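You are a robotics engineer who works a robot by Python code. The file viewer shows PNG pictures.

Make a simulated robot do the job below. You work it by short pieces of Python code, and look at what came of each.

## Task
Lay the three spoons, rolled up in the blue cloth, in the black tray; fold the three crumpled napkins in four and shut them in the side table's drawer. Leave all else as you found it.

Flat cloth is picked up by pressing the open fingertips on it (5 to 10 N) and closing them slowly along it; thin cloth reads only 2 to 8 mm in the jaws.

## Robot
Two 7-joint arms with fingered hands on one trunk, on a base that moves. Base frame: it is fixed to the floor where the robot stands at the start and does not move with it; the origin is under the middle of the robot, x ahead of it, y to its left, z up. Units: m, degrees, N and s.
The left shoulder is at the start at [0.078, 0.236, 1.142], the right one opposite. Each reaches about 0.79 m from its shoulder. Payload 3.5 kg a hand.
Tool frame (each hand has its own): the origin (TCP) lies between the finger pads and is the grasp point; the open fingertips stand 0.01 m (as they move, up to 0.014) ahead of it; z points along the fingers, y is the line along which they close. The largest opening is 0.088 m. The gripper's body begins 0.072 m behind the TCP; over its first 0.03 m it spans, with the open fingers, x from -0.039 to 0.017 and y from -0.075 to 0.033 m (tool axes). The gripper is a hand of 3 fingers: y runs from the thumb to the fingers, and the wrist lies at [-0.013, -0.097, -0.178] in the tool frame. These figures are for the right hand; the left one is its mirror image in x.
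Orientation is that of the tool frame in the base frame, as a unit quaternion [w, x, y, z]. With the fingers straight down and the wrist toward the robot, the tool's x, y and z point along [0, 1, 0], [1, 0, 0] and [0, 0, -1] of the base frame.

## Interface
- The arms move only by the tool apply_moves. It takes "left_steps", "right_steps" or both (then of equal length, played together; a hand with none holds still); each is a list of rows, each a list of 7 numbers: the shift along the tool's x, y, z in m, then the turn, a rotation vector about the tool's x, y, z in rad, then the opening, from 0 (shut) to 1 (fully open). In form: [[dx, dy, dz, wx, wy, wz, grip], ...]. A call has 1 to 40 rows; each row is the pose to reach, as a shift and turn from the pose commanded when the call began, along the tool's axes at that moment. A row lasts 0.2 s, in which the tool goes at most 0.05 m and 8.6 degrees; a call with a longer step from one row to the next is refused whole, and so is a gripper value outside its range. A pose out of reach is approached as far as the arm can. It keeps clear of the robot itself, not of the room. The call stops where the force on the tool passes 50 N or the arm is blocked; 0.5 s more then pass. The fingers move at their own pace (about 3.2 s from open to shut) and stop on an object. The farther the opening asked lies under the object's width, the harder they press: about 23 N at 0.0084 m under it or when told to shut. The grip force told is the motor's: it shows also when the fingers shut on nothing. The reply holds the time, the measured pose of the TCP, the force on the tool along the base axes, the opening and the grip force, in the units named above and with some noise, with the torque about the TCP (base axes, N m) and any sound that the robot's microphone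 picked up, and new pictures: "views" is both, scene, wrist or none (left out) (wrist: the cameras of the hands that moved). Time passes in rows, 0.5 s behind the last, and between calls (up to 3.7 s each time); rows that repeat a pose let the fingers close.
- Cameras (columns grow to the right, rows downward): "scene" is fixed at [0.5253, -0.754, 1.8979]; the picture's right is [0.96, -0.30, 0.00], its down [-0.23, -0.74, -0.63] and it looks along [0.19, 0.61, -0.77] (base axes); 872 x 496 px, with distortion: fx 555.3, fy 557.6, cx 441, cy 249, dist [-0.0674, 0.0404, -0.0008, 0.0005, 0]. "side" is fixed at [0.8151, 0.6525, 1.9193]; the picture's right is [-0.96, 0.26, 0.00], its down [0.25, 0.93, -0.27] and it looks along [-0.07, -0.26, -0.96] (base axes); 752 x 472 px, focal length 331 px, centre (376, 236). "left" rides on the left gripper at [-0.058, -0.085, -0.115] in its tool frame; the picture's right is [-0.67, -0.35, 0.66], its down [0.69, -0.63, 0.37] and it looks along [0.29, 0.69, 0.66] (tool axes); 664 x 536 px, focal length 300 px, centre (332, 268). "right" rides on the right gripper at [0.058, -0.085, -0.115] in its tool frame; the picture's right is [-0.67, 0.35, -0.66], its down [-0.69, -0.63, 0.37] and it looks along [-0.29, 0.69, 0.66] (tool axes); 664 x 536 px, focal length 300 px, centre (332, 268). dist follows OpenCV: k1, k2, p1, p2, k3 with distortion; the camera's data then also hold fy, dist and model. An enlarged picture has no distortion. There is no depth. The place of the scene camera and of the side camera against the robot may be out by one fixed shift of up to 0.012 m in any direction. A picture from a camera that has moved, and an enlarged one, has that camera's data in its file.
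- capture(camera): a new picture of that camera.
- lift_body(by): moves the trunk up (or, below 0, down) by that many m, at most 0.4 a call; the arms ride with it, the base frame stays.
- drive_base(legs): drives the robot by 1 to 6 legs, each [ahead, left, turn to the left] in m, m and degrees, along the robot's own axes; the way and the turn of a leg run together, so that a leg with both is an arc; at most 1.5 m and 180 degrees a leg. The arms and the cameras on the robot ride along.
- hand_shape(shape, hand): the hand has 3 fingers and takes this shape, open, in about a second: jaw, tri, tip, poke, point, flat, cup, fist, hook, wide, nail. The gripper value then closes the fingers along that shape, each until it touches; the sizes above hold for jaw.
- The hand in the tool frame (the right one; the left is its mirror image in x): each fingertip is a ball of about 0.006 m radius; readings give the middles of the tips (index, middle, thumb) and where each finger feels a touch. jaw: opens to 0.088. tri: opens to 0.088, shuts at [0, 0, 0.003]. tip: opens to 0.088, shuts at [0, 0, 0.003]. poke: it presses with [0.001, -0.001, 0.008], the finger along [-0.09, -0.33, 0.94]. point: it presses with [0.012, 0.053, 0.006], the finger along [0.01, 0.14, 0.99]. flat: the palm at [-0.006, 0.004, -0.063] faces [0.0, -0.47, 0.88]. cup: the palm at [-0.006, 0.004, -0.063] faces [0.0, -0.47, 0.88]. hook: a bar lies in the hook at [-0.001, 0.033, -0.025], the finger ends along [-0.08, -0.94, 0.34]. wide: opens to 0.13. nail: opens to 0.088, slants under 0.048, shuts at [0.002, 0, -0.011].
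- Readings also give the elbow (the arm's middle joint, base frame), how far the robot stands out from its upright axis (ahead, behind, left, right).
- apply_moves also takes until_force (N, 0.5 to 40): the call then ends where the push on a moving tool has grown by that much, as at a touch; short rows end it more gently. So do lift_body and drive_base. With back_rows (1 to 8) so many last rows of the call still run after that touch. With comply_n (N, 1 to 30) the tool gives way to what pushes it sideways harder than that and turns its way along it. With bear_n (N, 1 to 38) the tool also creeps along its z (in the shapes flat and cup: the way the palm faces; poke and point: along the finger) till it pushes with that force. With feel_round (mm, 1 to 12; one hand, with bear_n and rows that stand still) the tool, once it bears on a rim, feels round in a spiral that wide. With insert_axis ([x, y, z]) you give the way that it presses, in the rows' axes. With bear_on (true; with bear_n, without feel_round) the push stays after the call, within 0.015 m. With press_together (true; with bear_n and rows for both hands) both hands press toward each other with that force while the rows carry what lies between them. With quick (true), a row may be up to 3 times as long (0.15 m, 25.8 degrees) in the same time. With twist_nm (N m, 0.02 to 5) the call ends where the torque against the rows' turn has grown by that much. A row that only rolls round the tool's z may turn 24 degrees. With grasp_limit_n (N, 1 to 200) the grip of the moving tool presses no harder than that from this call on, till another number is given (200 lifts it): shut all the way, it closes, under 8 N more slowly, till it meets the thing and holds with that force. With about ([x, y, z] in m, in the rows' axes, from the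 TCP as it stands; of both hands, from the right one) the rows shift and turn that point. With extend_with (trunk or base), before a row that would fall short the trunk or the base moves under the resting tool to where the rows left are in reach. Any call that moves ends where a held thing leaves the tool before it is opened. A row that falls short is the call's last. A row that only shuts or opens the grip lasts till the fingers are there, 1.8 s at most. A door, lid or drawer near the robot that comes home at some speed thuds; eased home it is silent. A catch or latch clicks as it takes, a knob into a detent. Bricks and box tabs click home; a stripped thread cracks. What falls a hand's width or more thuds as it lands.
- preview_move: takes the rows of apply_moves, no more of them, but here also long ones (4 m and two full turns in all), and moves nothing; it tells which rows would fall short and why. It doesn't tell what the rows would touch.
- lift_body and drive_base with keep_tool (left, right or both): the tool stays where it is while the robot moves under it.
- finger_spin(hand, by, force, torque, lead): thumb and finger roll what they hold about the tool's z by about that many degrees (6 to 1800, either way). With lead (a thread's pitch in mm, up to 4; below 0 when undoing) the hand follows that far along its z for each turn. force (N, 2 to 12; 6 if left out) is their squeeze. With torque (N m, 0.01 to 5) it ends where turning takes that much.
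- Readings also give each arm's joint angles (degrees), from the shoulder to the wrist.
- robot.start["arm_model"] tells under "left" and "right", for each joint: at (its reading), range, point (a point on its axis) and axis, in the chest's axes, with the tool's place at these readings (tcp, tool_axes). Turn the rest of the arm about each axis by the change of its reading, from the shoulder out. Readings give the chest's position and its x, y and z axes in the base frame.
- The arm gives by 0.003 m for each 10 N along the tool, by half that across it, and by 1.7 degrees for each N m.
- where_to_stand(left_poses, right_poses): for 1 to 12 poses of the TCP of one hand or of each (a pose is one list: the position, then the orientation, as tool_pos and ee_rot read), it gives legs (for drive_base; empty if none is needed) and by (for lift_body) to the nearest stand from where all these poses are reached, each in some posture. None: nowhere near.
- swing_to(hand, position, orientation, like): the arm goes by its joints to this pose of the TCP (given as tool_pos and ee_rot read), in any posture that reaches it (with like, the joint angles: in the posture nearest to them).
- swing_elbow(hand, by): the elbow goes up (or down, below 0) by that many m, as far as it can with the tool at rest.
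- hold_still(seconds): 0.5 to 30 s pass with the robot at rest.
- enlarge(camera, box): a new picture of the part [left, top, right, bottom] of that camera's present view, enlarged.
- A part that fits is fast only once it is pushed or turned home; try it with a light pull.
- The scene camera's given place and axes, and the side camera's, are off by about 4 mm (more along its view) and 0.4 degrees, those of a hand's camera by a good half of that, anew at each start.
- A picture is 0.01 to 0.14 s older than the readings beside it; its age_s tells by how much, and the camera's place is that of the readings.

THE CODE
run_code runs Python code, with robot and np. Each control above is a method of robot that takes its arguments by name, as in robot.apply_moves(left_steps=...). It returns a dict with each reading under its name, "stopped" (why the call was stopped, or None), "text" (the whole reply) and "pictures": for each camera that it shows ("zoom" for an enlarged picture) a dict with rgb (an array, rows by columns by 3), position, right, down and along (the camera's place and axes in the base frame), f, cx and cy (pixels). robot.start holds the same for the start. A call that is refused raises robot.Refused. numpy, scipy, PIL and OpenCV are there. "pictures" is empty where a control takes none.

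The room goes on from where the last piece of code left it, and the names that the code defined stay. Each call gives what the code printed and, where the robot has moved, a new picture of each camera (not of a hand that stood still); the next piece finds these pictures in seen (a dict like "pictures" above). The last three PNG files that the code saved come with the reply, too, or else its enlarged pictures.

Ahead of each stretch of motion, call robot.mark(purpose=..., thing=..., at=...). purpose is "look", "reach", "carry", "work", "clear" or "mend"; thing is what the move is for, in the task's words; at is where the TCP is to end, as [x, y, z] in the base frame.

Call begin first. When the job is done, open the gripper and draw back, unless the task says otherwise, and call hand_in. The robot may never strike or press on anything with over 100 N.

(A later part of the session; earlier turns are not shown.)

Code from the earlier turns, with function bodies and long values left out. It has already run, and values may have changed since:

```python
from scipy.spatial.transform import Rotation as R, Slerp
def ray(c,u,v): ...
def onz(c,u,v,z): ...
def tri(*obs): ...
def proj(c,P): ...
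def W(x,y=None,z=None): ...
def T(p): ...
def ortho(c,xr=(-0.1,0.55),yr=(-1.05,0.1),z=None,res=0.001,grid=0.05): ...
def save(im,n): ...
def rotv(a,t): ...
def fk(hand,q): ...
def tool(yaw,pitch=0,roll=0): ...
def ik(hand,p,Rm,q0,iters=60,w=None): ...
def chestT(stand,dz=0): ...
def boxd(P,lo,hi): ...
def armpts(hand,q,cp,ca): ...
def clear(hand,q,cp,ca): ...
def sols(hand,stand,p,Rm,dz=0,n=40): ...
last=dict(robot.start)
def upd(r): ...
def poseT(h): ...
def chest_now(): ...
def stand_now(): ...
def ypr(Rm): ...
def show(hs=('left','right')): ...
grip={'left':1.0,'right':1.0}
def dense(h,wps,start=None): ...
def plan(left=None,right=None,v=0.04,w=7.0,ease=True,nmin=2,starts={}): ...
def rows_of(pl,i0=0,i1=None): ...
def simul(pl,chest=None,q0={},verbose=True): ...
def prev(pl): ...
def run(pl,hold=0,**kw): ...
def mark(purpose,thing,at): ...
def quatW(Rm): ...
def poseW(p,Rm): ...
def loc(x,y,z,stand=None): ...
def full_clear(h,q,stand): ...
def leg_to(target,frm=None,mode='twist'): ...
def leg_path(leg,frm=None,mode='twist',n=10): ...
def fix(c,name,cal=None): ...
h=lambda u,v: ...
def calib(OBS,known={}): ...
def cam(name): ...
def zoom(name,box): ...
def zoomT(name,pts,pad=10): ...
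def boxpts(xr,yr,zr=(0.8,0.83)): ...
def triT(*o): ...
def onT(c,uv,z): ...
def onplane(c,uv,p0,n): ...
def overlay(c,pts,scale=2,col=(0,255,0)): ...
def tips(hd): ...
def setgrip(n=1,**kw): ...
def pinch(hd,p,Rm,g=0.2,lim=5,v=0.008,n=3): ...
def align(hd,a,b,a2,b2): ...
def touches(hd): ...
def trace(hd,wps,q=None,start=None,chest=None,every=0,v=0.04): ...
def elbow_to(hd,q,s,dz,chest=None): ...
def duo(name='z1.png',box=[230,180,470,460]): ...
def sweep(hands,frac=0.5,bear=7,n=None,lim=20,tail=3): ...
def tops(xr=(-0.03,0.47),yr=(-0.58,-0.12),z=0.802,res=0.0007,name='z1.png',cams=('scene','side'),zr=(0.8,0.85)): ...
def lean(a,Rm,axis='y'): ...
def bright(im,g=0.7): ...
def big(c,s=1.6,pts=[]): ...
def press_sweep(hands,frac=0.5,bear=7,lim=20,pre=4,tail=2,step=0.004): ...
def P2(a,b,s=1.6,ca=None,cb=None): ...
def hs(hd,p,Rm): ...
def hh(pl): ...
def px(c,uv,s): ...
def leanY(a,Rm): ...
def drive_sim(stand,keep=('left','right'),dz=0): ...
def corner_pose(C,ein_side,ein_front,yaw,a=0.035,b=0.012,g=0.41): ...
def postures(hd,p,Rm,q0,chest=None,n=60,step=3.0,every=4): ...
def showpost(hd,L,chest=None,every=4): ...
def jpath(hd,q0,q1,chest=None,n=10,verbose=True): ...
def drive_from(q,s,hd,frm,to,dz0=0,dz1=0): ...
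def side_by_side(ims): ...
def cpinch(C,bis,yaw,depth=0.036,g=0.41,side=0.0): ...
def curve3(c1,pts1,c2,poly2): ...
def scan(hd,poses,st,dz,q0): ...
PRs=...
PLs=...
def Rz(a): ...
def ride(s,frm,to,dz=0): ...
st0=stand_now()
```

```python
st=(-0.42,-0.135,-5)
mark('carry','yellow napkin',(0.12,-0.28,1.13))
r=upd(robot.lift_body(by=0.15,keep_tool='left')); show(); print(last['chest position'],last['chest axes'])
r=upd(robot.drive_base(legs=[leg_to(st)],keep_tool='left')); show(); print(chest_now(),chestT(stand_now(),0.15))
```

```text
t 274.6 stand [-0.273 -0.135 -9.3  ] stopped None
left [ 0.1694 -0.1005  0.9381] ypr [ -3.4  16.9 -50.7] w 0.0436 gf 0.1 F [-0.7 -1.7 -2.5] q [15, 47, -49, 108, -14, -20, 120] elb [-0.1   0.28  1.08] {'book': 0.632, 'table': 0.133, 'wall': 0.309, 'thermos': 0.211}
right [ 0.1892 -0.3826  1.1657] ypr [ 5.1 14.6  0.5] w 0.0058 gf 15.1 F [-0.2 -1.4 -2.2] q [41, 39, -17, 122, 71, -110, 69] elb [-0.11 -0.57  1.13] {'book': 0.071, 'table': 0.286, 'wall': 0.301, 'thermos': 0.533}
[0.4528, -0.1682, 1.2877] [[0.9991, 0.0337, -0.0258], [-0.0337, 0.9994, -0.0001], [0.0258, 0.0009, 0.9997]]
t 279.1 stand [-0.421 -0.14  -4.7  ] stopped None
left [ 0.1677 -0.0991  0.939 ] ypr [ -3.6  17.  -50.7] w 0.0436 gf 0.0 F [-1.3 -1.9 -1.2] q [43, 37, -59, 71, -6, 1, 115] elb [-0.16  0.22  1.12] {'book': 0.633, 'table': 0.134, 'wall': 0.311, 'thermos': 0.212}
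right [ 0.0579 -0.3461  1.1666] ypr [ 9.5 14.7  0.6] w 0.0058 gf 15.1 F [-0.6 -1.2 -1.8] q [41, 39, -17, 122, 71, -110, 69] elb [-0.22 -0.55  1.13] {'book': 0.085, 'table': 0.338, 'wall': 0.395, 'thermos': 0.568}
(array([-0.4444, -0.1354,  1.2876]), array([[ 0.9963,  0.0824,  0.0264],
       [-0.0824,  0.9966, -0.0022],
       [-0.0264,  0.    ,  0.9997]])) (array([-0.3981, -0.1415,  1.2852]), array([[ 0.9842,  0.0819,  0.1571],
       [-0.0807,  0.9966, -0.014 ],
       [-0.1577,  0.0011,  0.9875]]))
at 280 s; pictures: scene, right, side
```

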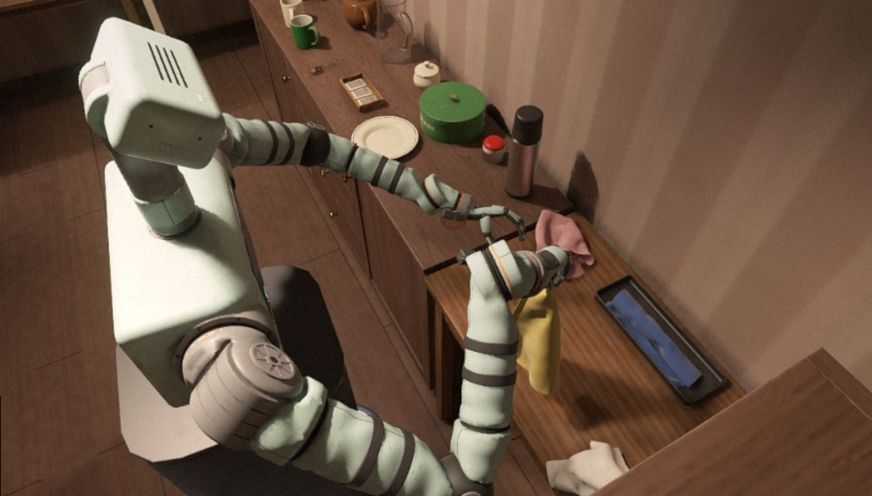

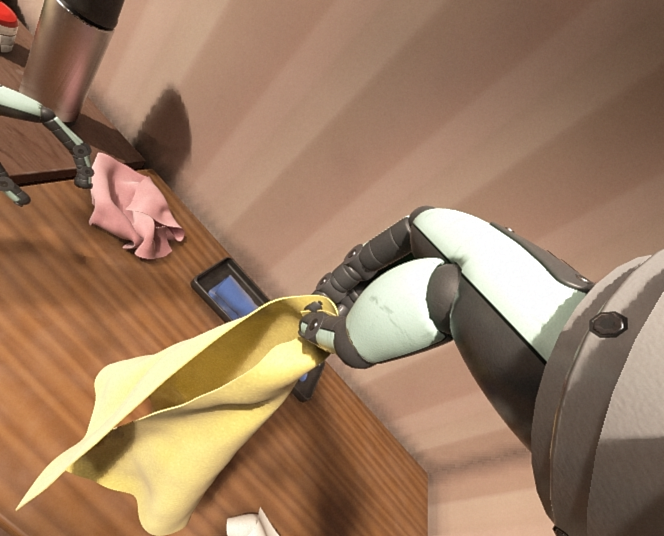

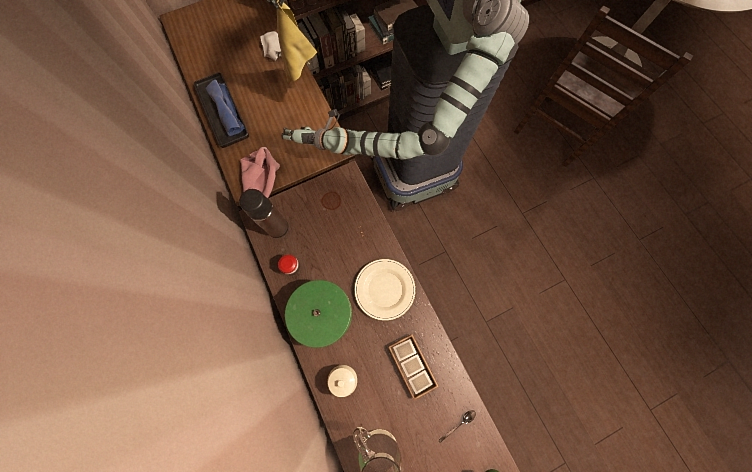

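```python
def chestT(stand,dz=0):
    x,y,h_=stand; Rz_=R.from_euler('z',h_,degrees=True).as_matrix(); u=dz/0.15
    return np.array([x,y,0])+Rz_@np.array([0.023-0.0467*u,0.002*u,1.1352+0.1524*u]),Rz_@R.from_euler('y',9.07-7.56*u,degrees=True).as_matrix()
print(chestT(stand_now(),0.15))
bx=boxpts((-0.05,0.16),(-0.43,-0.25),(0.83,1.17))
zc2=zoomT('scene',bx,pad=3); zs2=zoom('side',[255,0,345,95]); zl=cam('left'); zr=zoom('right',[0,220,390,536])
save(side_by_side([bright(zc2['rgb'],0.7),bright(zs2['rgb'],0.7)]),'z1.png')
save(side_by_side([bright(zl['rgb'],0.9),bright(zr['rgb'],1.2)]),'z2.png')
```

```text
(array([-0.4445, -0.1357,  1.2876]), array([[ 0.9963,  0.0819,  0.0263],
       [-0.0819,  0.9966, -0.0022],
       [-0.0264,  0.    ,  0.9997]]))
at 280 s; pictures: z1.png, z2.png
```

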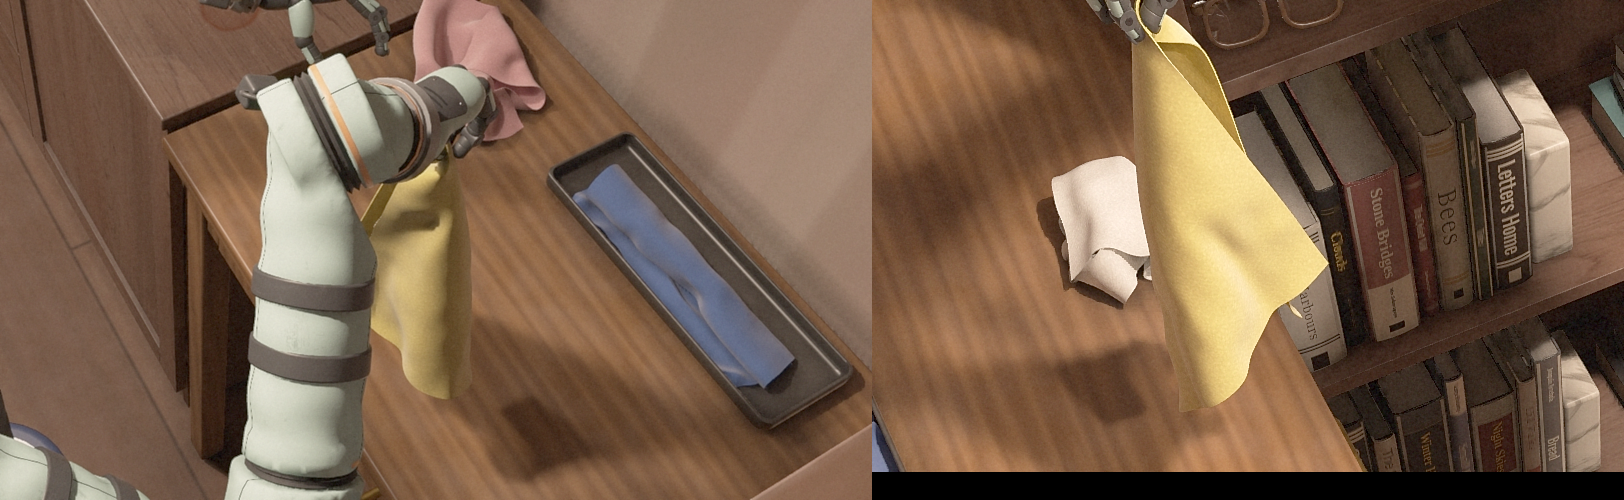

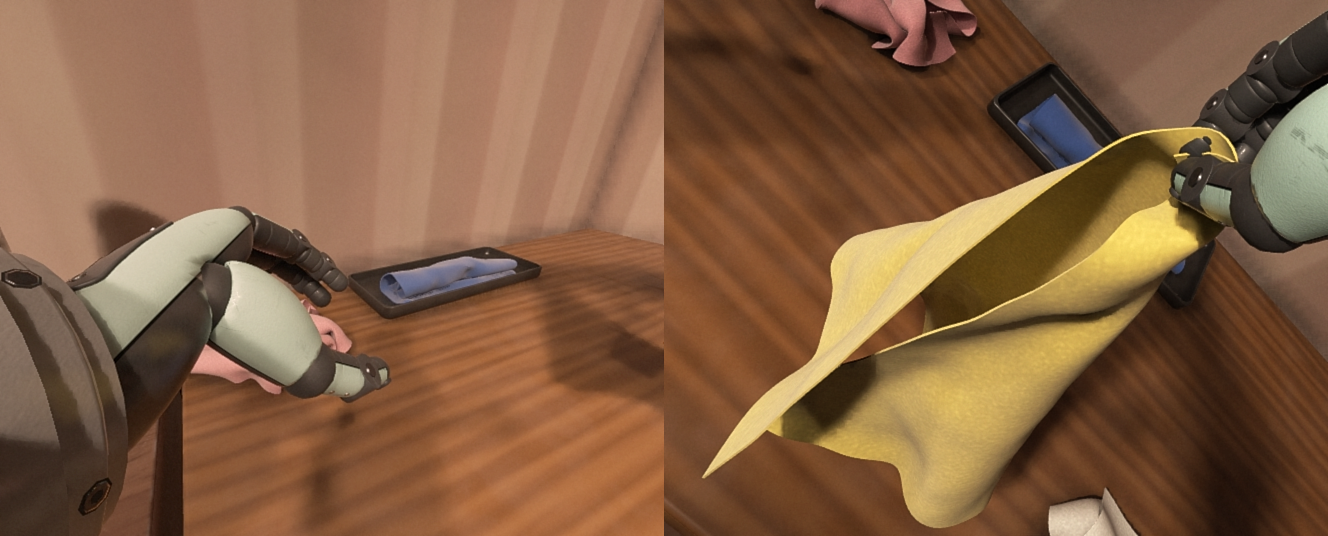

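```python
D,e=triT((zr,703-664,477),(zs2,1328-872,264)); print('D',D.round(4),e, 'rel',(D-poseT('right')[0]).round(3))
B,e=triT((zr,768-664,430),(zs2,1302-872,317)); print('B',B.round(4),e)
E1=curve3(zs2,[(1305-872,232),(1270-872,183),(1230-872,130)],zr,[(39,477),(110,420),(190,350),(300,250),(400,170)]); print(E1.round(3))
E2=curve3(zs2,[(1305-872,286),(1280-872,306)],zr,[(39,477),(60,440),(90,405),(130,372),(152,355),(170,300)]); print(E2.round(3))
e1=E1[1]-D; e1/=np.linalg.norm(e1); e2=E2[1]-D; e2/=np.linalg.norm(e2); n=np.cross(e1,e2); print(e1.round(2),e2.round(2),(n/np.linalg.norm(n)).round(2),e1@e2)
```

```text
D [-0.0153 -0.3214  0.9777] [0.0006, 0.0006] rel [-0.073  0.025 -0.189]
B [ 0.0117 -0.3266  0.9375] [0.0015, 0.0015]
[[-0.005 -0.322  1.009]
 [ 0.011 -0.321  1.056]
 [ 0.028 -0.318  1.104]]
[[ 0.005 -0.315  0.973]
 [ 0.026 -0.316  0.965]]
[0.32 0.01 0.95] [ 0.94  0.13 -0.3 ] [-0.13  0.99  0.03] 0.015448599725738229
at 280 s; pictures: none, as the robot has not moved
```

```python
pR,RR=poseT('right'); spin=-60; tR=np.array([0.11,-0.28,1.14])
Dp=tR+Rz(spin)@(D-pR); e1p=Rz(spin)@e1; e2p=Rz(spin)@e2
def plate(e1,e2,hand='left'):
    z=e2/np.linalg.norm(e2); x=(-e1 if hand=='left' else e1); x=x-z*(x@z); x/=np.linalg.norm(x); return np.c_[x,np.cross(z,x),z]
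RLp=plate(e1p,e2p); g=Dp+0.016*e1p+0.014*e2p; pre=g-0.06*RLp[:,2]; print(Dp.round(3),pre.round(3),RLp.round(2))
pl=plan(left=[(pre,RLp,0.45)],right=[(tR,Rz(spin)@RR,0)],v=0.03,w=5.5); hh(pl); simul(pl)
q,s=trace('left',[(pre,RLp,0.4),(g,RLp,0.4)])
```

```text
[ 0.095 -0.204  0.951] [ 0.07  -0.174  0.98 ] [[-0.16  0.79  0.59]
 [ 0.26  0.61 -0.75]
 [-0.95  0.03 -0.3 ]]
hand-hand 0.153 lowest body {'left': 0.93, 'right': 1.141}
left rows 13 bad [] {'book': 0.511, 'table': 0.132, 'wall': 0.308, 'thermos': 0.21} q end [  5.  -3. -29.  97. -33. -37. 128.] elb [-0.35  0.07  0.99] max dq 5.0
right rows 13 bad [] {'book': 0.086, 'table': 0.296, 'wall': 0.359, 'thermos': 0.388} q end [  55.    0.  -23.   87.   43. -162.  133.] elb [-0.16 -0.34  1.13] max dq 7.0
left book 0.466 elbow-table 0.212 bad 0 q [ 14.  -8. -27.  81. -45. -34. 140.] elb [-0.31  0.03  1.  ]
at 280 s; pictures: none, as the robot has not moved
```

```python
for spin,tR,dp in ((-50,(0.12,-0.24,1.12),0),(-50,(0.12,-0.24,1.12),10),(-60,(0.12,-0.24,1.12),12),(-55,(0.13,-0.21,1.12),12)):
    tR=np.array(tR); Dp=tR+Rz(spin)@(D-pR); e1p=Rz(spin)@e1; e2p=Rz(spin)@e2
    RLp=plate(e1p,e2p); g=Dp+0.016*e1p+0.014*e2p; pre=g-0.06*RLp[:,2]
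    RRt=tool(9.5+spin,14.7+dp)
    pl=plan(left=[(pre,RLp,0.45)],right=[(tR,RRt,0)],v=0.03,w=5.5); print(spin,tR,dp); hh(pl); simul(pl)
    q,s=trace('left',[(pre,RLp,0.4),(g,RLp,0.4)])
```

```text
-50 [ 0.12 -0.24  1.12] 0
hand-hand 0.153 lowest body {'left': 0.93, 'right': 1.121}
left rows 12 bad [] {'book': 0.52, 'table': 0.124, 'wall': 0.308, 'thermos': 0.21} q end [ -4. -14. -21.  96. -52. -31. 131.] elb [-0.39  0.02  1.  ] max dq 8.0
right rows 12 bad [] {'book': 0.086, 'table': 0.298, 'wall': 0.354, 'thermos': 0.365} q end [  56.    3.  -31.   85.   41. -147.  125.] elb [-0.16 -0.35  1.13] max dq 7.0
left book 0.482 elbow-table 0.211 bad 0 q [  8. -17. -18.  79. -65. -30. 147.] elb [-0.34 -0.    1.01]
-50 [ 0.12 -0.24  1.12] 10
hand-hand 0.129 lowest body {'left': 0.93, 'right': 1.114}
left rows 12 bad [] {'book': 0.52, 'table': 0.124, 'wall': 0.308, 'thermos': 0.21} q end [ -4. -14. -21.  96. -52. -31. 131.] elb [-0.39  0.02  1.  ] max dq 8.0
right rows 12 bad [] {'book': 0.086, 'table': 0.292, 'wall': 0.364, 'thermos': 0.359} q end [  54.    2.  -36.   87.   27. -142.  121.] elb [-0.17 -0.35  1.12] max dq 6.0
left book 0.482 elbow-table 0.211 bad 0 q [  8. -17. -18.  79. -65. -30. 147.] elb [-0.34 -0.    1.01]
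-60 [ 0.12 -0.24  1.12] 12
hand-hand 0.122 lowest body {'left': 0.93, 'right': 1.113}
left rows 13 bad [] {'book': 0.551, 'table': 0.125, 'wall': 0.308, 'thermos': 0.21} q end [  4.   0. -24.  96. -29. -31. 124.] elb [-0.35  0.09  0.99] max dq 4.0
right rows 13 bad [] {'book': 0.086, 'table': 0.291, 'wall': 0.358, 'thermos': 0.336} q end [  56.   -3.  -33.   78.   23. -148.  130.] elb [-0.17 -0.32  1.12] max dq 7.0
left book 0.506 elbow-table 0.211 bad 0 q [ 11.  -8. -21.  80. -43. -25. 132.] elb [-0.32  0.04  1.  ]
-55 [ 0.13 -0.21  1.12] 12
hand-hand 0.122 lowest body {'left': 0.93, 'right': 1.113}
left rows 12 bad [] {'book': 0.566, 'table': 0.124, 'wall': 0.308, 'thermos': 0.21} q end [  1.  -2. -21.  98. -33. -31. 125.] elb [-0.37  0.08  0.99] max dq 5.0
right rows 12 bad [] {'book': 0.086, 'table': 0.294, 'wall': 0.352, 'thermos': 0.322} q end [  59.   -4.  -36.   75.   23. -142.  127.] elb [-0.16 -0.31  1.14] max dq 8.0
left book 0.525 elbow-table 0.21 bad 0 q [ 10.  -8. -18.  82. -47. -27. 134.] elb [-0.33  0.04  1.  ]
at 280 s; pictures: none, as the robot has not moved
```

```python
spin,tR,dp=-62,np.array([0.12,-0.23,1.12]),12
Dp=tR+Rz(spin)@(D-pR); e1p=Rz(spin)@e1; e2p=Rz(spin)@e2
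RLp=plate(e1p,e2p); g=Dp+0.016*e1p+0.014*e2p; pre=g-0.07*RLp[:,2]
pl=plan(left=[(pre,RLp,0.42)],right=[(tR,tool(9.5+spin,14.7+dp),0)],v=0.03,w=5.0); hh(pl); simul(pl); rr=prev(pl)
mark('reach','yellow napkin',g)
r=run(pl,hold=3); show()
bx=boxpts((0.03,0.2),(-0.3,-0.1),(0.83,1.12))
zc2=zoomT('scene',bx,pad=3); zs2=zoomT('side',bx,pad=3); zl=zoom('left',[250,100,650,500]); zr=zoom('right',[0,220,390,536])
save(side_by_side([bright(zc2['rgb'],0.7),bright(zs2['rgb'],0.7)]),'z1.png')
save(side_by_side([bright(zl['rgb'],0.9),bright(zr['rgb'],1.0)]),'z2.png')
```

```text
hand-hand 0.122 lowest body {'left': 0.93, 'right': 1.113}
left rows 15 bad [] {'book': 0.574, 'table': 0.127, 'wall': 0.308, 'thermos': 0.21} q end [  4.   7. -26.  99. -23. -31. 124.] elb [-0.35  0.12  0.99] max dq 4.0
right rows 15 bad [] {'book': 0.086, 'table': 0.291, 'wall': 0.356, 'thermos': 0.326} q end [  57.   -6.  -32.   74.   22. -150.  132.] elb [-0.17 -0.31  1.13] max dq 6.0
every row is in reach
left fingertips at the last pose, as now bent (base frame): [[0.839, -0.061, 0.968], [0.837, -0.057, 0.955], [0.8, -0.099, 0.961]]
right fingertips at the last pose, as now bent (base frame): [[0.888, -0.184, 1.121], [0.879, -0.193, 1.121], [0.879, -0.18, 1.117]]
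t 283.7 stand [-0.421 -0.14  -4.7  ] stopped None
left [ 0.0786 -0.1146  0.9635] ypr [ 35.5   1.8 -72.2] w 0.0374 gf 0.0 F [-1.5  0.2 -3.3] q [4, 7, -26, 100, -23, -32, 125] elb [-0.35  0.12  0.99] {'book': 0.575, 'table': 0.14, 'wall': 0.434, 'thermos': 0.337}
right [ 0.1197 -0.2293  1.1195] ypr [-52.4  26.9   0. ] w 0.0058 gf 15.2 F [-1.  -3.4 -2. ] q [58, -5, -34, 75, 28, -154, 137] elb [-0.16 -0.31  1.13] {'book': 0.26, 'table': 0.308, 'wall': 0.36, 'thermos': 0.328}
  | left joints allow a turn about the tool's z of: [280.0, -50.0]
  | right joints allow a turn about the tool's z of: [20.0, -200.0]
at 286 s; pictures: scene, right, left, side, z1.png, z2.png
```

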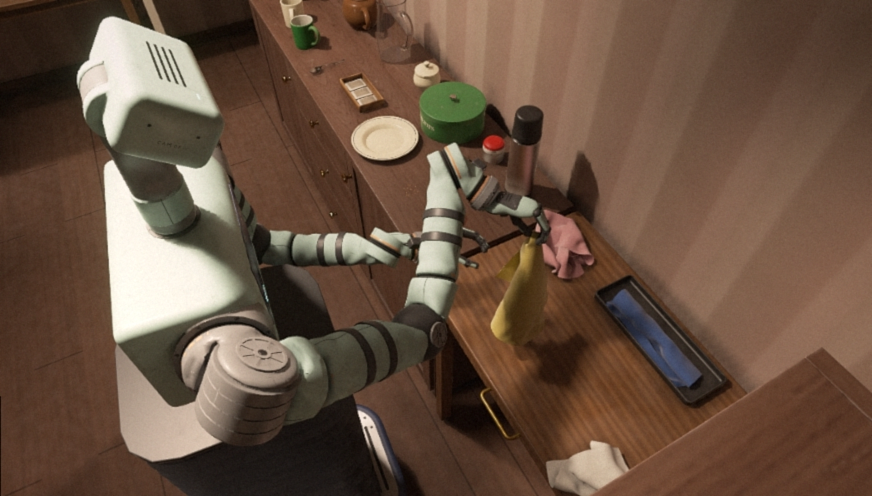

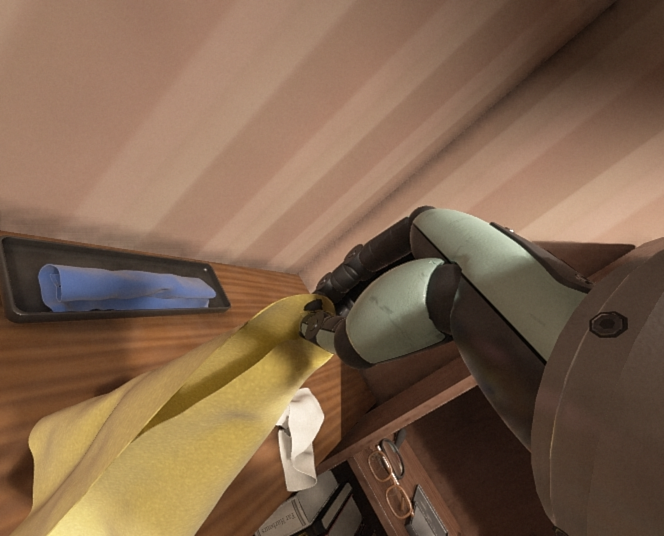

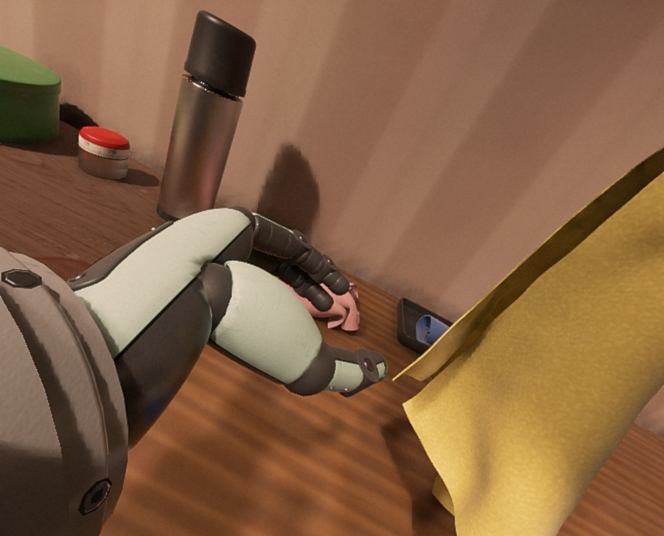

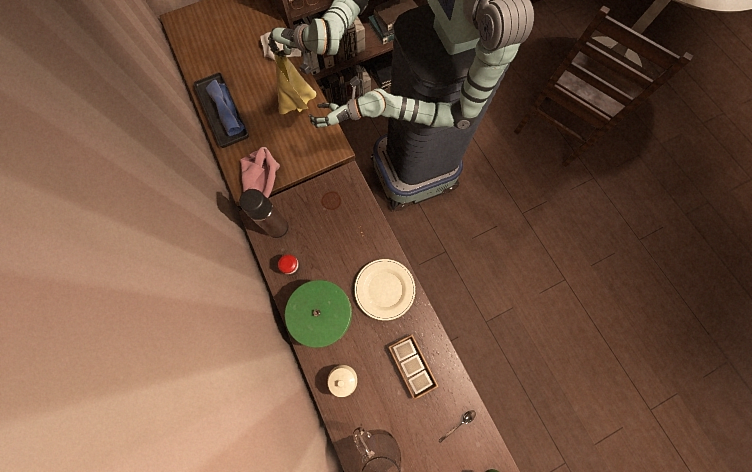

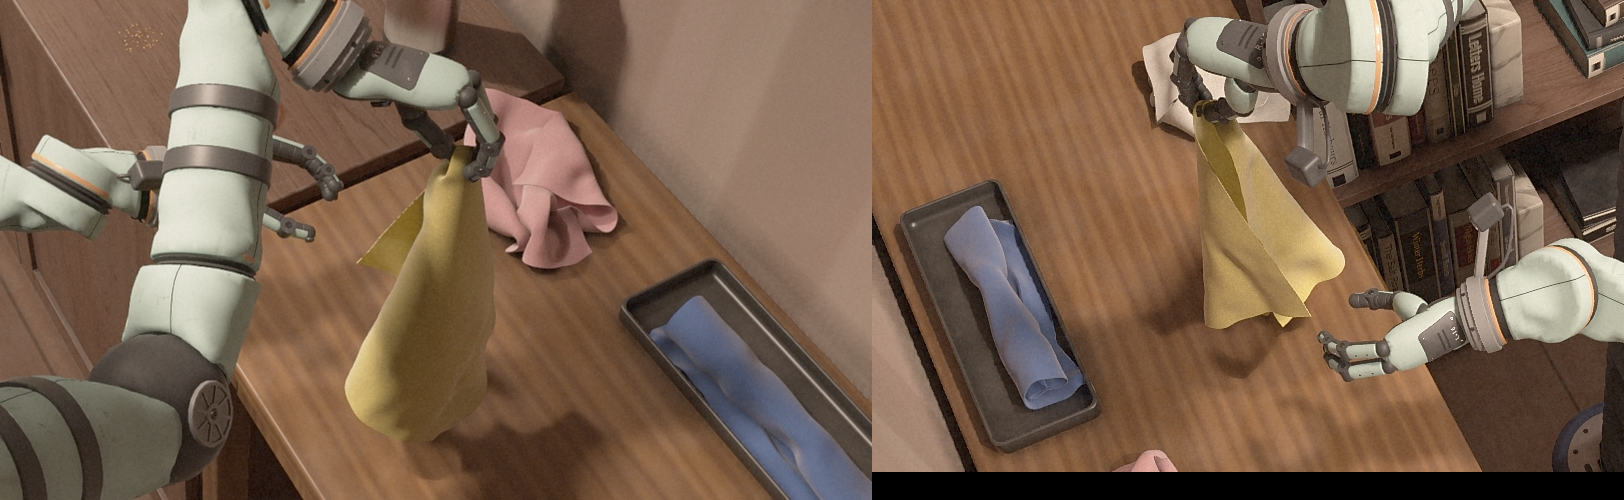

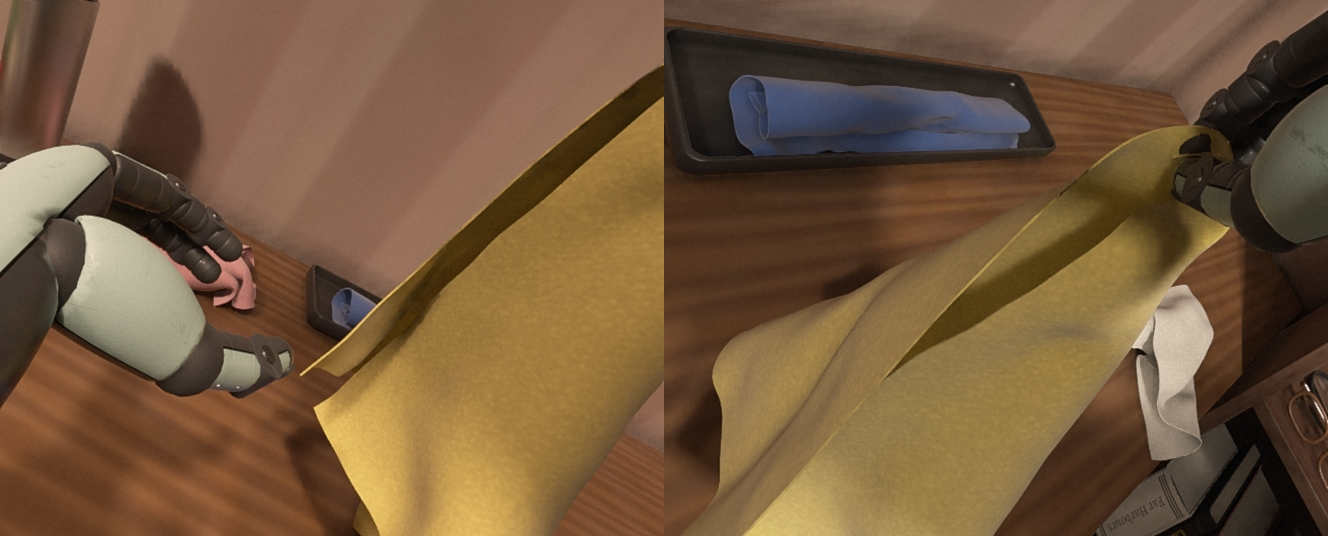

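```python
D,e=triT((zl,301,375),(zs2,1310-872,316),(zc2,356,263)); print('D',D.round(4),e)
B,e=triT((zl,314,407),(zs2,1285-872,328)); print('B',B.round(4),e)
E1=curve3(zc2,[(375,243),(400,216)],zl,[(301,375),(360,325),(420,268),(480,212)]); print(E1.round(4))
E1b=curve3(zs2,[(1295-872,292),(1275-872,258)],zl,[(301,375),(360,325),(420,268),(480,212)]); print(E1b.round(4))
E2=curve3(zc2,[(372,267),(386,272)],zl,[(301,375),(322,372),(337,377),(360,360)]); print(E2.round(4))
EB=curve3(zl,[(345,383),(380,350),(430,295)],zr,[(100,505),(150,452),(230,372),(300,322),(400,255),(460,205)]); print(EB.round(4))
e1=E1b[1]-D; e1/=np.linalg.norm(e1); e2=E2[1]-D; e2/=np.linalg.norm(e2); n=np.cross(e1,e2); print(e1.round(2),e2.round(2),(n/np.linalg.norm(n)).round(2),e1@e2)
pL,RL=poseT('left'); print('in tool',(RL.T@(D-pL)).round(4),(RL.T@(B-pL)).round(4),(RL.T@e1).round(2),(RL.T@e2).round(2))
```

```text
D [ 0.0956 -0.1582  0.9309] [0.0014, 0.0041, 0.0042]
B [ 0.1229 -0.1898  0.8909] [0.0013, 0.0013]
[[ 0.0998 -0.1675  0.9661]
 [ 0.1121 -0.1782  1.0057]]
[[ 0.1049 -0.1692  0.9569]
 [ 0.1116 -0.1772  0.9983]]
[[ 0.1003 -0.1673  0.9328]
 [ 0.1054 -0.1798  0.9376]]
[[ 0.1141 -0.1943  0.9243]
 [ 0.1102 -0.1881  0.9532]
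 [ 0.1148 -0.1904  0.9872]]
[ 0.22 -0.26  0.94] [ 0.4  -0.88  0.27] [ 0.92  0.38 -0.11] 0.5775558202551071
in tool [ 0.0168 -0.0124  0.0532] [ 0.0423 -0.0098  0.1049] [-1.    0.06  0.04] [-0.56 -0.18  0.81]
at 286 s; pictures: none, as the robot has not moved
```

```python
bx=boxpts((0.06,0.14),(-0.21,-0.12),(0.88,1.0))
zc2=zoomT('scene',bx,pad=3); zs2=zoomT('side',bx,pad=3); zl=zoom('left',[300,260,500,460])
pt=[D]+tips('left')
save(side_by_side([bright(overlay(zc2,pt,1),0.7),bright(overlay(zs2,pt,1),0.7)]),'z1.png')
save(bright(overlay(zl,pt,1),0.8),'z2.png')
```

```text
at 286 s; pictures: z1.png, z2.png
```

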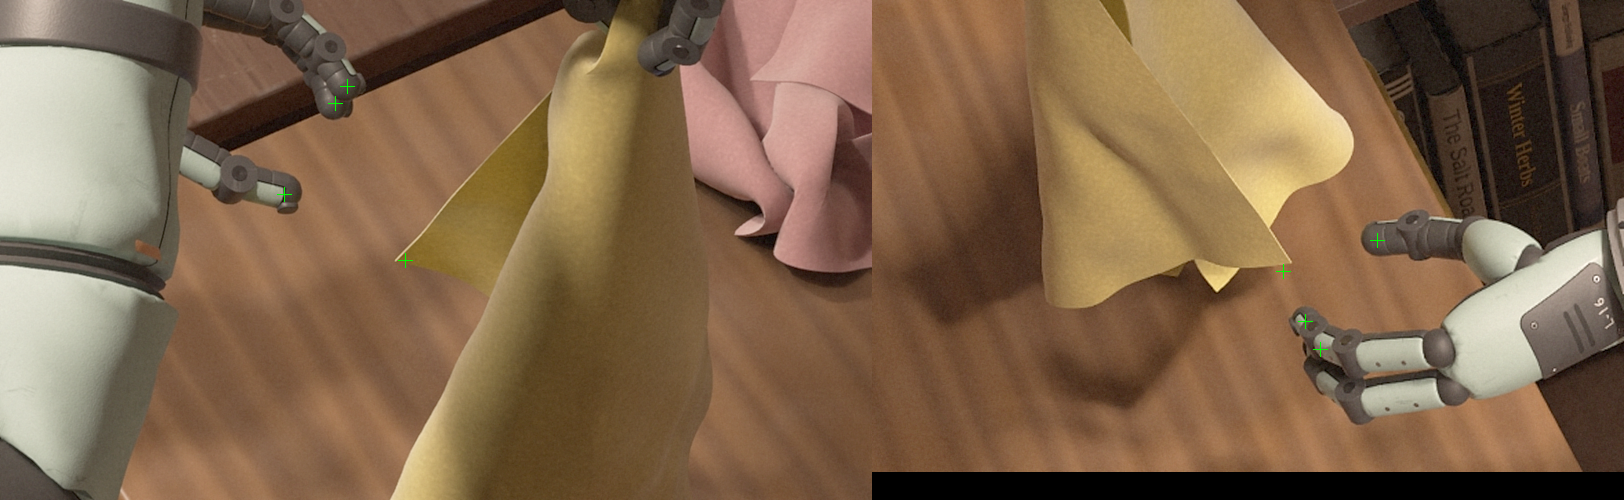

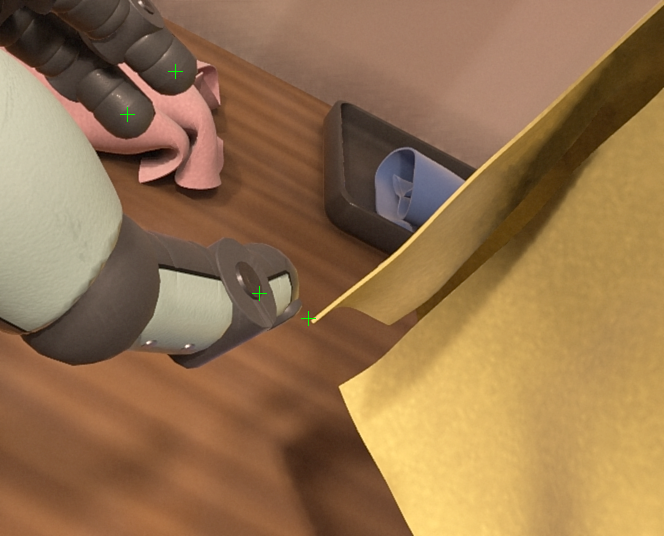

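```python
D,e=triT((zl,313,322),(zs2,1292-872,264),(zc2,395,261)); print('D',D.round(4),e)
B,e=triT((zl,339,386),(zs2,1217-872,292)); print('B',B.round(4),e)
E1=curve3(zc2,[(440,212),(500,147)],zl,[(313,322),(400,253),(500,153),(600,62)]); print(E1.round(4))
E2=curve3(zs2,[(1260-872,267),(1230-872,268)],zl,[(313,322),(348,306),(390,323),(420,310)]); print(E2.round(4))
E2b=curve3(zc2,[(440,274),(480,290)],zl,[(313,322),(348,306),(390,323),(420,310)]); print(E2b.round(4))
e1=E1[1]-D; e1/=np.linalg.norm(e1); e2=E2b[1]-D; e2/=np.linalg.norm(e2); n=np.cross(e1,e2); print(e1.round(2),e2.round(2),(n/np.linalg.norm(n)).round(2),e1@e2)
pL,RL=poseT('left'); print('in tool',(RL.T@(D-pL)).round(4),(RL.T@(B-pL)).round(4),(RL.T@e1).round(2),(RL.T@e2).round(2))
```

```text
D [ 0.0913 -0.158   0.9335] [0.0006, 0.0002, 0.0005]
B [ 0.1211 -0.1899  0.8933] [0.0003, 0.0003]
[[ 0.1006 -0.168   0.9677]
 [ 0.1134 -0.1793  1.0094]]
[[ 0.1033 -0.1657  0.9293]
 [ 0.1143 -0.1744  0.9247]]
[[ 0.1061 -0.166   0.9246]
 [ 0.1196 -0.1734  0.9147]]
[ 0.27 -0.26  0.93] [ 0.76 -0.41 -0.5 ] [0.52 0.85 0.09] -0.15516238125994392
in tool [ 0.0151 -0.0158  0.0498] [ 0.0402 -0.0113  0.1033] [-0.99  0.1   0.07] [0.25 0.36 0.9 ]
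at 286 s; pictures: none, as the robot has not moved
```

```python
g=pL+RL@np.array([0.001,-0.009,0.063])
mark('reach','yellow napkin',g)
pl=plan(left=[(pL+RL@np.array([0.001,-0.011,0.03]),RL,0.36),(g,RL,0.30)],v=0.012)
rw=rows_of(pl); e=rw['left_steps'][-1][:6]
rw['left_steps']+=[e+[0.0]]*2
r=upd(robot.apply_moves(**rw,grasp_limit_n=12)); grip['left']=0
show(); print(tips('left'))
bx=boxpts((0.06,0.14),(-0.21,-0.12),(0.88,1.0))
zc2=zoomT('scene',bx,pad=3); zs2=zoomT('side',bx,pad=3); zl=zoom('left',[260,220,460,420])
pt=tips('left')
save(side_by_side([bright(overlay(zc2,pt,1),0.7),bright(overlay(zs2,pt,1),0.7)]),'z1.png')
save(bright(overlay(zl,pt,1),0.8),'z2.png')
```

```text
t 289.8 stand [-0.421 -0.14  -4.7  ] stopped None
left [ 0.1068 -0.1684  0.9431] ypr [ 35.5   1.8 -72.2] w 0.0 gf 12.4 F [-2.4 -0.3 -3.4] q [10, -2, -25, 85, -36, -27, 131] elb [-0.32  0.07  1.  ] {'book': 0.522, 'table': 0.114, 'wall': 0.406, 'thermos': 0.343}
right [ 0.1197 -0.2296  1.1195] ypr [-52.4  26.9   0. ] w 0.0058 gf 15.1 F [ 0.2 -2.5 -1.7] q [58, -5, -34, 76, 28, -154, 137] elb [-0.16 -0.31  1.13] {'book': 0.26, 'table': 0.307, 'wall': 0.36, 'thermos': 0.329}
  | left joints allow a turn about the tool's z of: [10.0, -30.0]
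[array([ 0.1092, -0.1723,  0.9469]), array([ 0.1081, -0.1706,  0.9343]), array([ 0.1019, -0.1751,  0.941 ])]
at 291 s; pictures: scene, left, side, z1.png, z2.png
```

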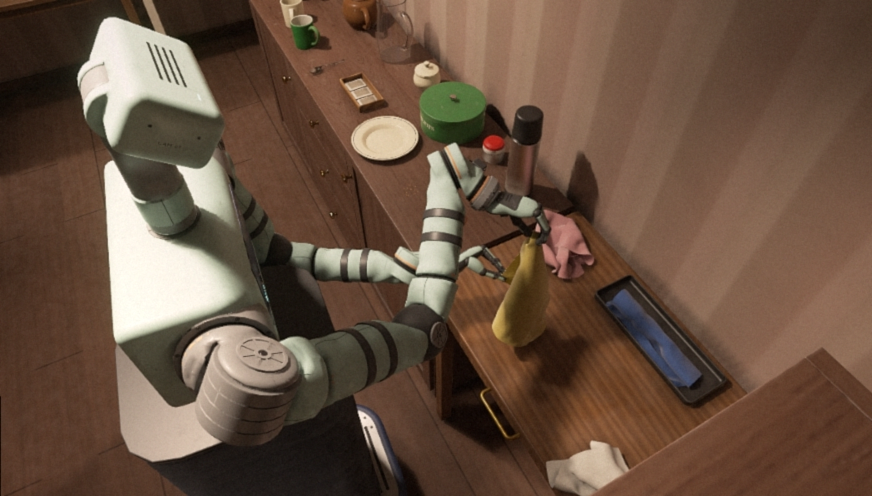

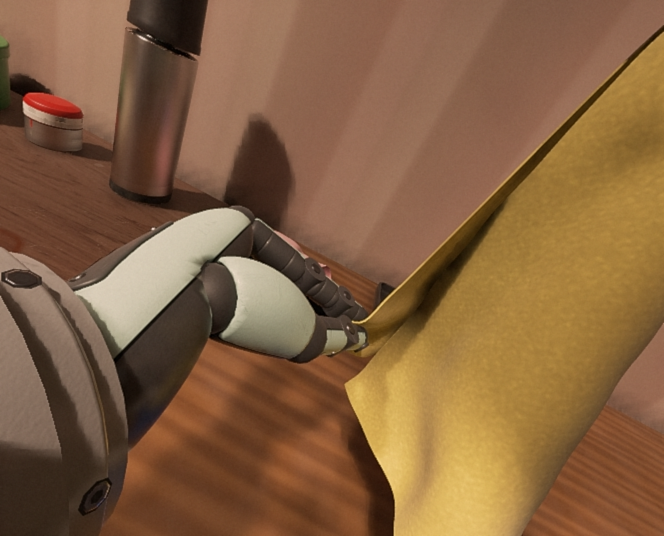

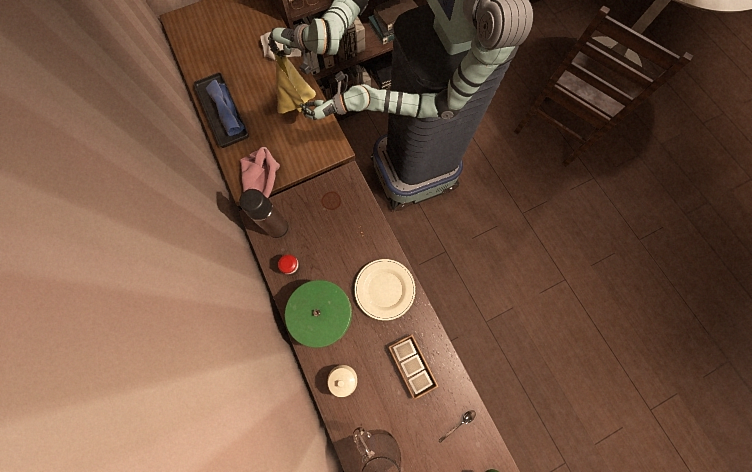

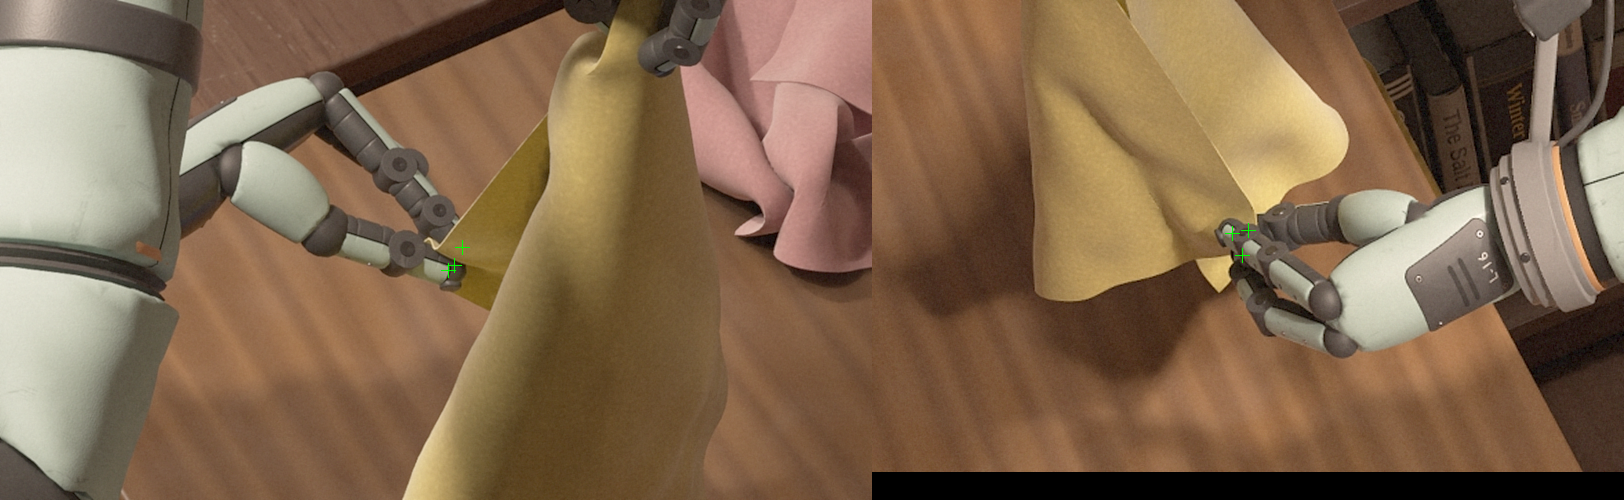

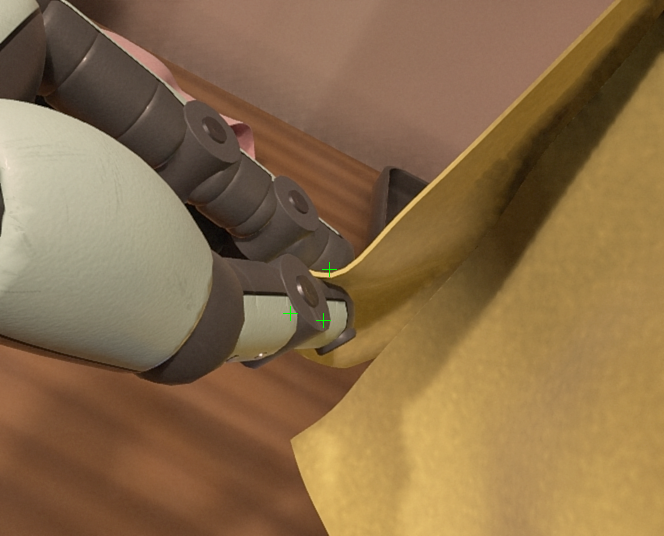

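```python
def slerpR(Ra,Rb,u): return Slerp([0,1],R.from_matrix([Ra,Rb]))(u).as_matrix()
def spread(endL,RLe,endR,RRe,uL=(0.12,0.4,0.72,1),uR=(0.35,0.65,0.88,1),uP=(0.2,0.48,0.76,1),holder='right'):
    pL,RL=poseT('left'); pR,RR=poseT('right'); d0=pL-pR; d1=np.array(endL)-np.array(endR); L0=np.linalg.norm(d0); L1=np.linalg.norm(d1)
    ax=np.cross(d0,d1); an=np.arctan2(np.linalg.norm(ax),d0@d1); ax/=np.linalg.norm(ax); wl=[];wr=[]
    for a,b,u in zip(uL,uR,uP):
        d=R.from_rotvec(ax*an*u).apply(d0)/L0*(L0+(L1-L0)*u)
        if holder=='right': r_=pR+(np.array(endR)-pR)*u; l_=r_+d
        else: l_=pL+(np.array(endL)-pL)*u; r_=l_-d
        wl.append((l_,slerpR(RL,RLe,a),0)); wr.append((r_,slerpR(RR,RRe,b),0))
    return wl,wr
wl,wr=spread((0.05,-0.087,1.085),tool(-15,10),(0.05,-0.275,1.085),tool(15,10))
pl=plan(left=wl,right=wr,v=0.03,w=6); hh(pl); simul(pl); rr=prev(pl)
```

```text
hand-hand 0.081 lowest body {'left': 0.932, 'right': 1.09}
left rows 18 bad [] {'book': 0.521, 'table': 0.111, 'wall': 0.403, 'thermos': 0.318} q end [  47.   37.  -43.  121.   59. -109.   91.] elb [-0.14  0.22  1.14] max dq 8.0
right rows 18 bad [] {'book': 0.085, 'table': 0.299, 'wall': 0.357, 'thermos': 0.326} q end [ 46.  42. -40. 118.  61. -94.  73.] elb [-0.21 -0.55  1.15] max dq 5.0
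every row is in reach
left fingertips at the last pose, as now bent (base frame): [[0.783, -0.06, 1.082], [0.783, -0.047, 1.08], [0.776, -0.054, 1.08]]
right fingertips at the last pose, as now bent (base frame): [[0.825, -0.233, 1.083], [0.83, -0.245, 1.084], [0.817, -0.24, 1.084]]
at 291 s; pictures: scene, side
```

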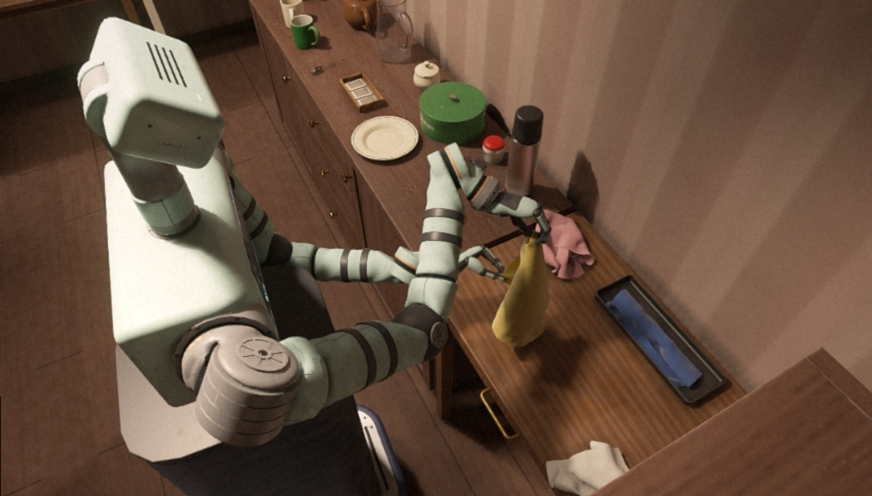

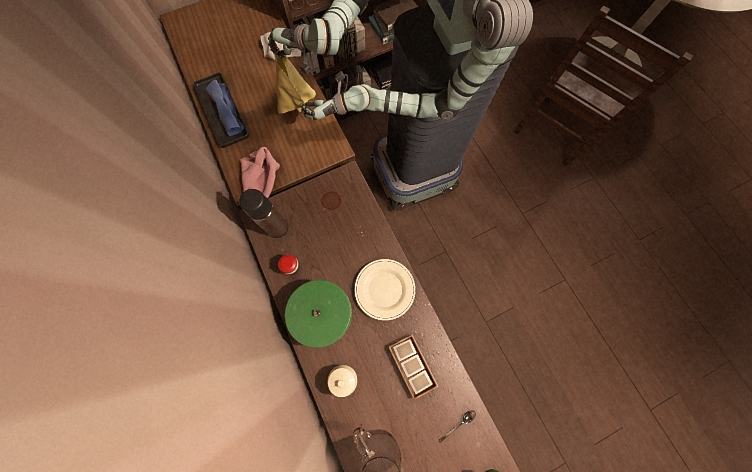

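```python
mark('work','yellow napkin',(0.05,-0.275,1.085))
r=run(pl,hold=2); show()
def look(bx,boxl=[230,100,664,536],boxr=[0,100,434,536],g=0.75):
    global zc2,zs2,zl,zr
    zc2=zoomT('scene',bx,pad=3); zs2=zoomT('side',bx,pad=3); zl=zoom('left',boxl); zr=zoom('right',boxr)
    save(side_by_side([bright(zc2['rgb'],g),bright(zs2['rgb'],g)]),'z1.png')
    save(side_by_side([bright(zl['rgb'],g+.1),bright(zr['rgb'],g+.1)]),'z2.png')
look(boxpts((0.0,0.12),(-0.33,-0.05),(0.82,1.09)))
```

```text
t 295.5 stand [-0.421 -0.14  -4.7  ] stopped None
left [ 0.0489 -0.0866  1.0847] ypr [-15.   10.3  -0.2] w 0.0 gf 11.4 F [-1.6 -0.6 -2. ] q [46, 38, -43, 122, 59, -109, 92] elb [-0.14  0.22  1.14] {'book': 0.551, 'table': 0.303, 'wall': 0.433, 'thermos': 0.361}
right [ 0.0503 -0.2754  1.0852] ypr [14.8  9.9  0.5] w 0.0058 gf 15.0 F [ 0.4 -0.6 -2.9] q [46, 42, -40, 118, 62, -94, 75] elb [-0.21 -0.55  1.15] {'book': 0.083, 'table': 0.321, 'wall': 0.393, 'thermos': 0.496}
  | left joints allow a turn about the tool's z of: [300.0, -40.0]
  | right joints allow a turn about the tool's z of: [50.0, -290.0]
at 297 s; pictures: scene, right, left, side, z1.png, z2.png
```

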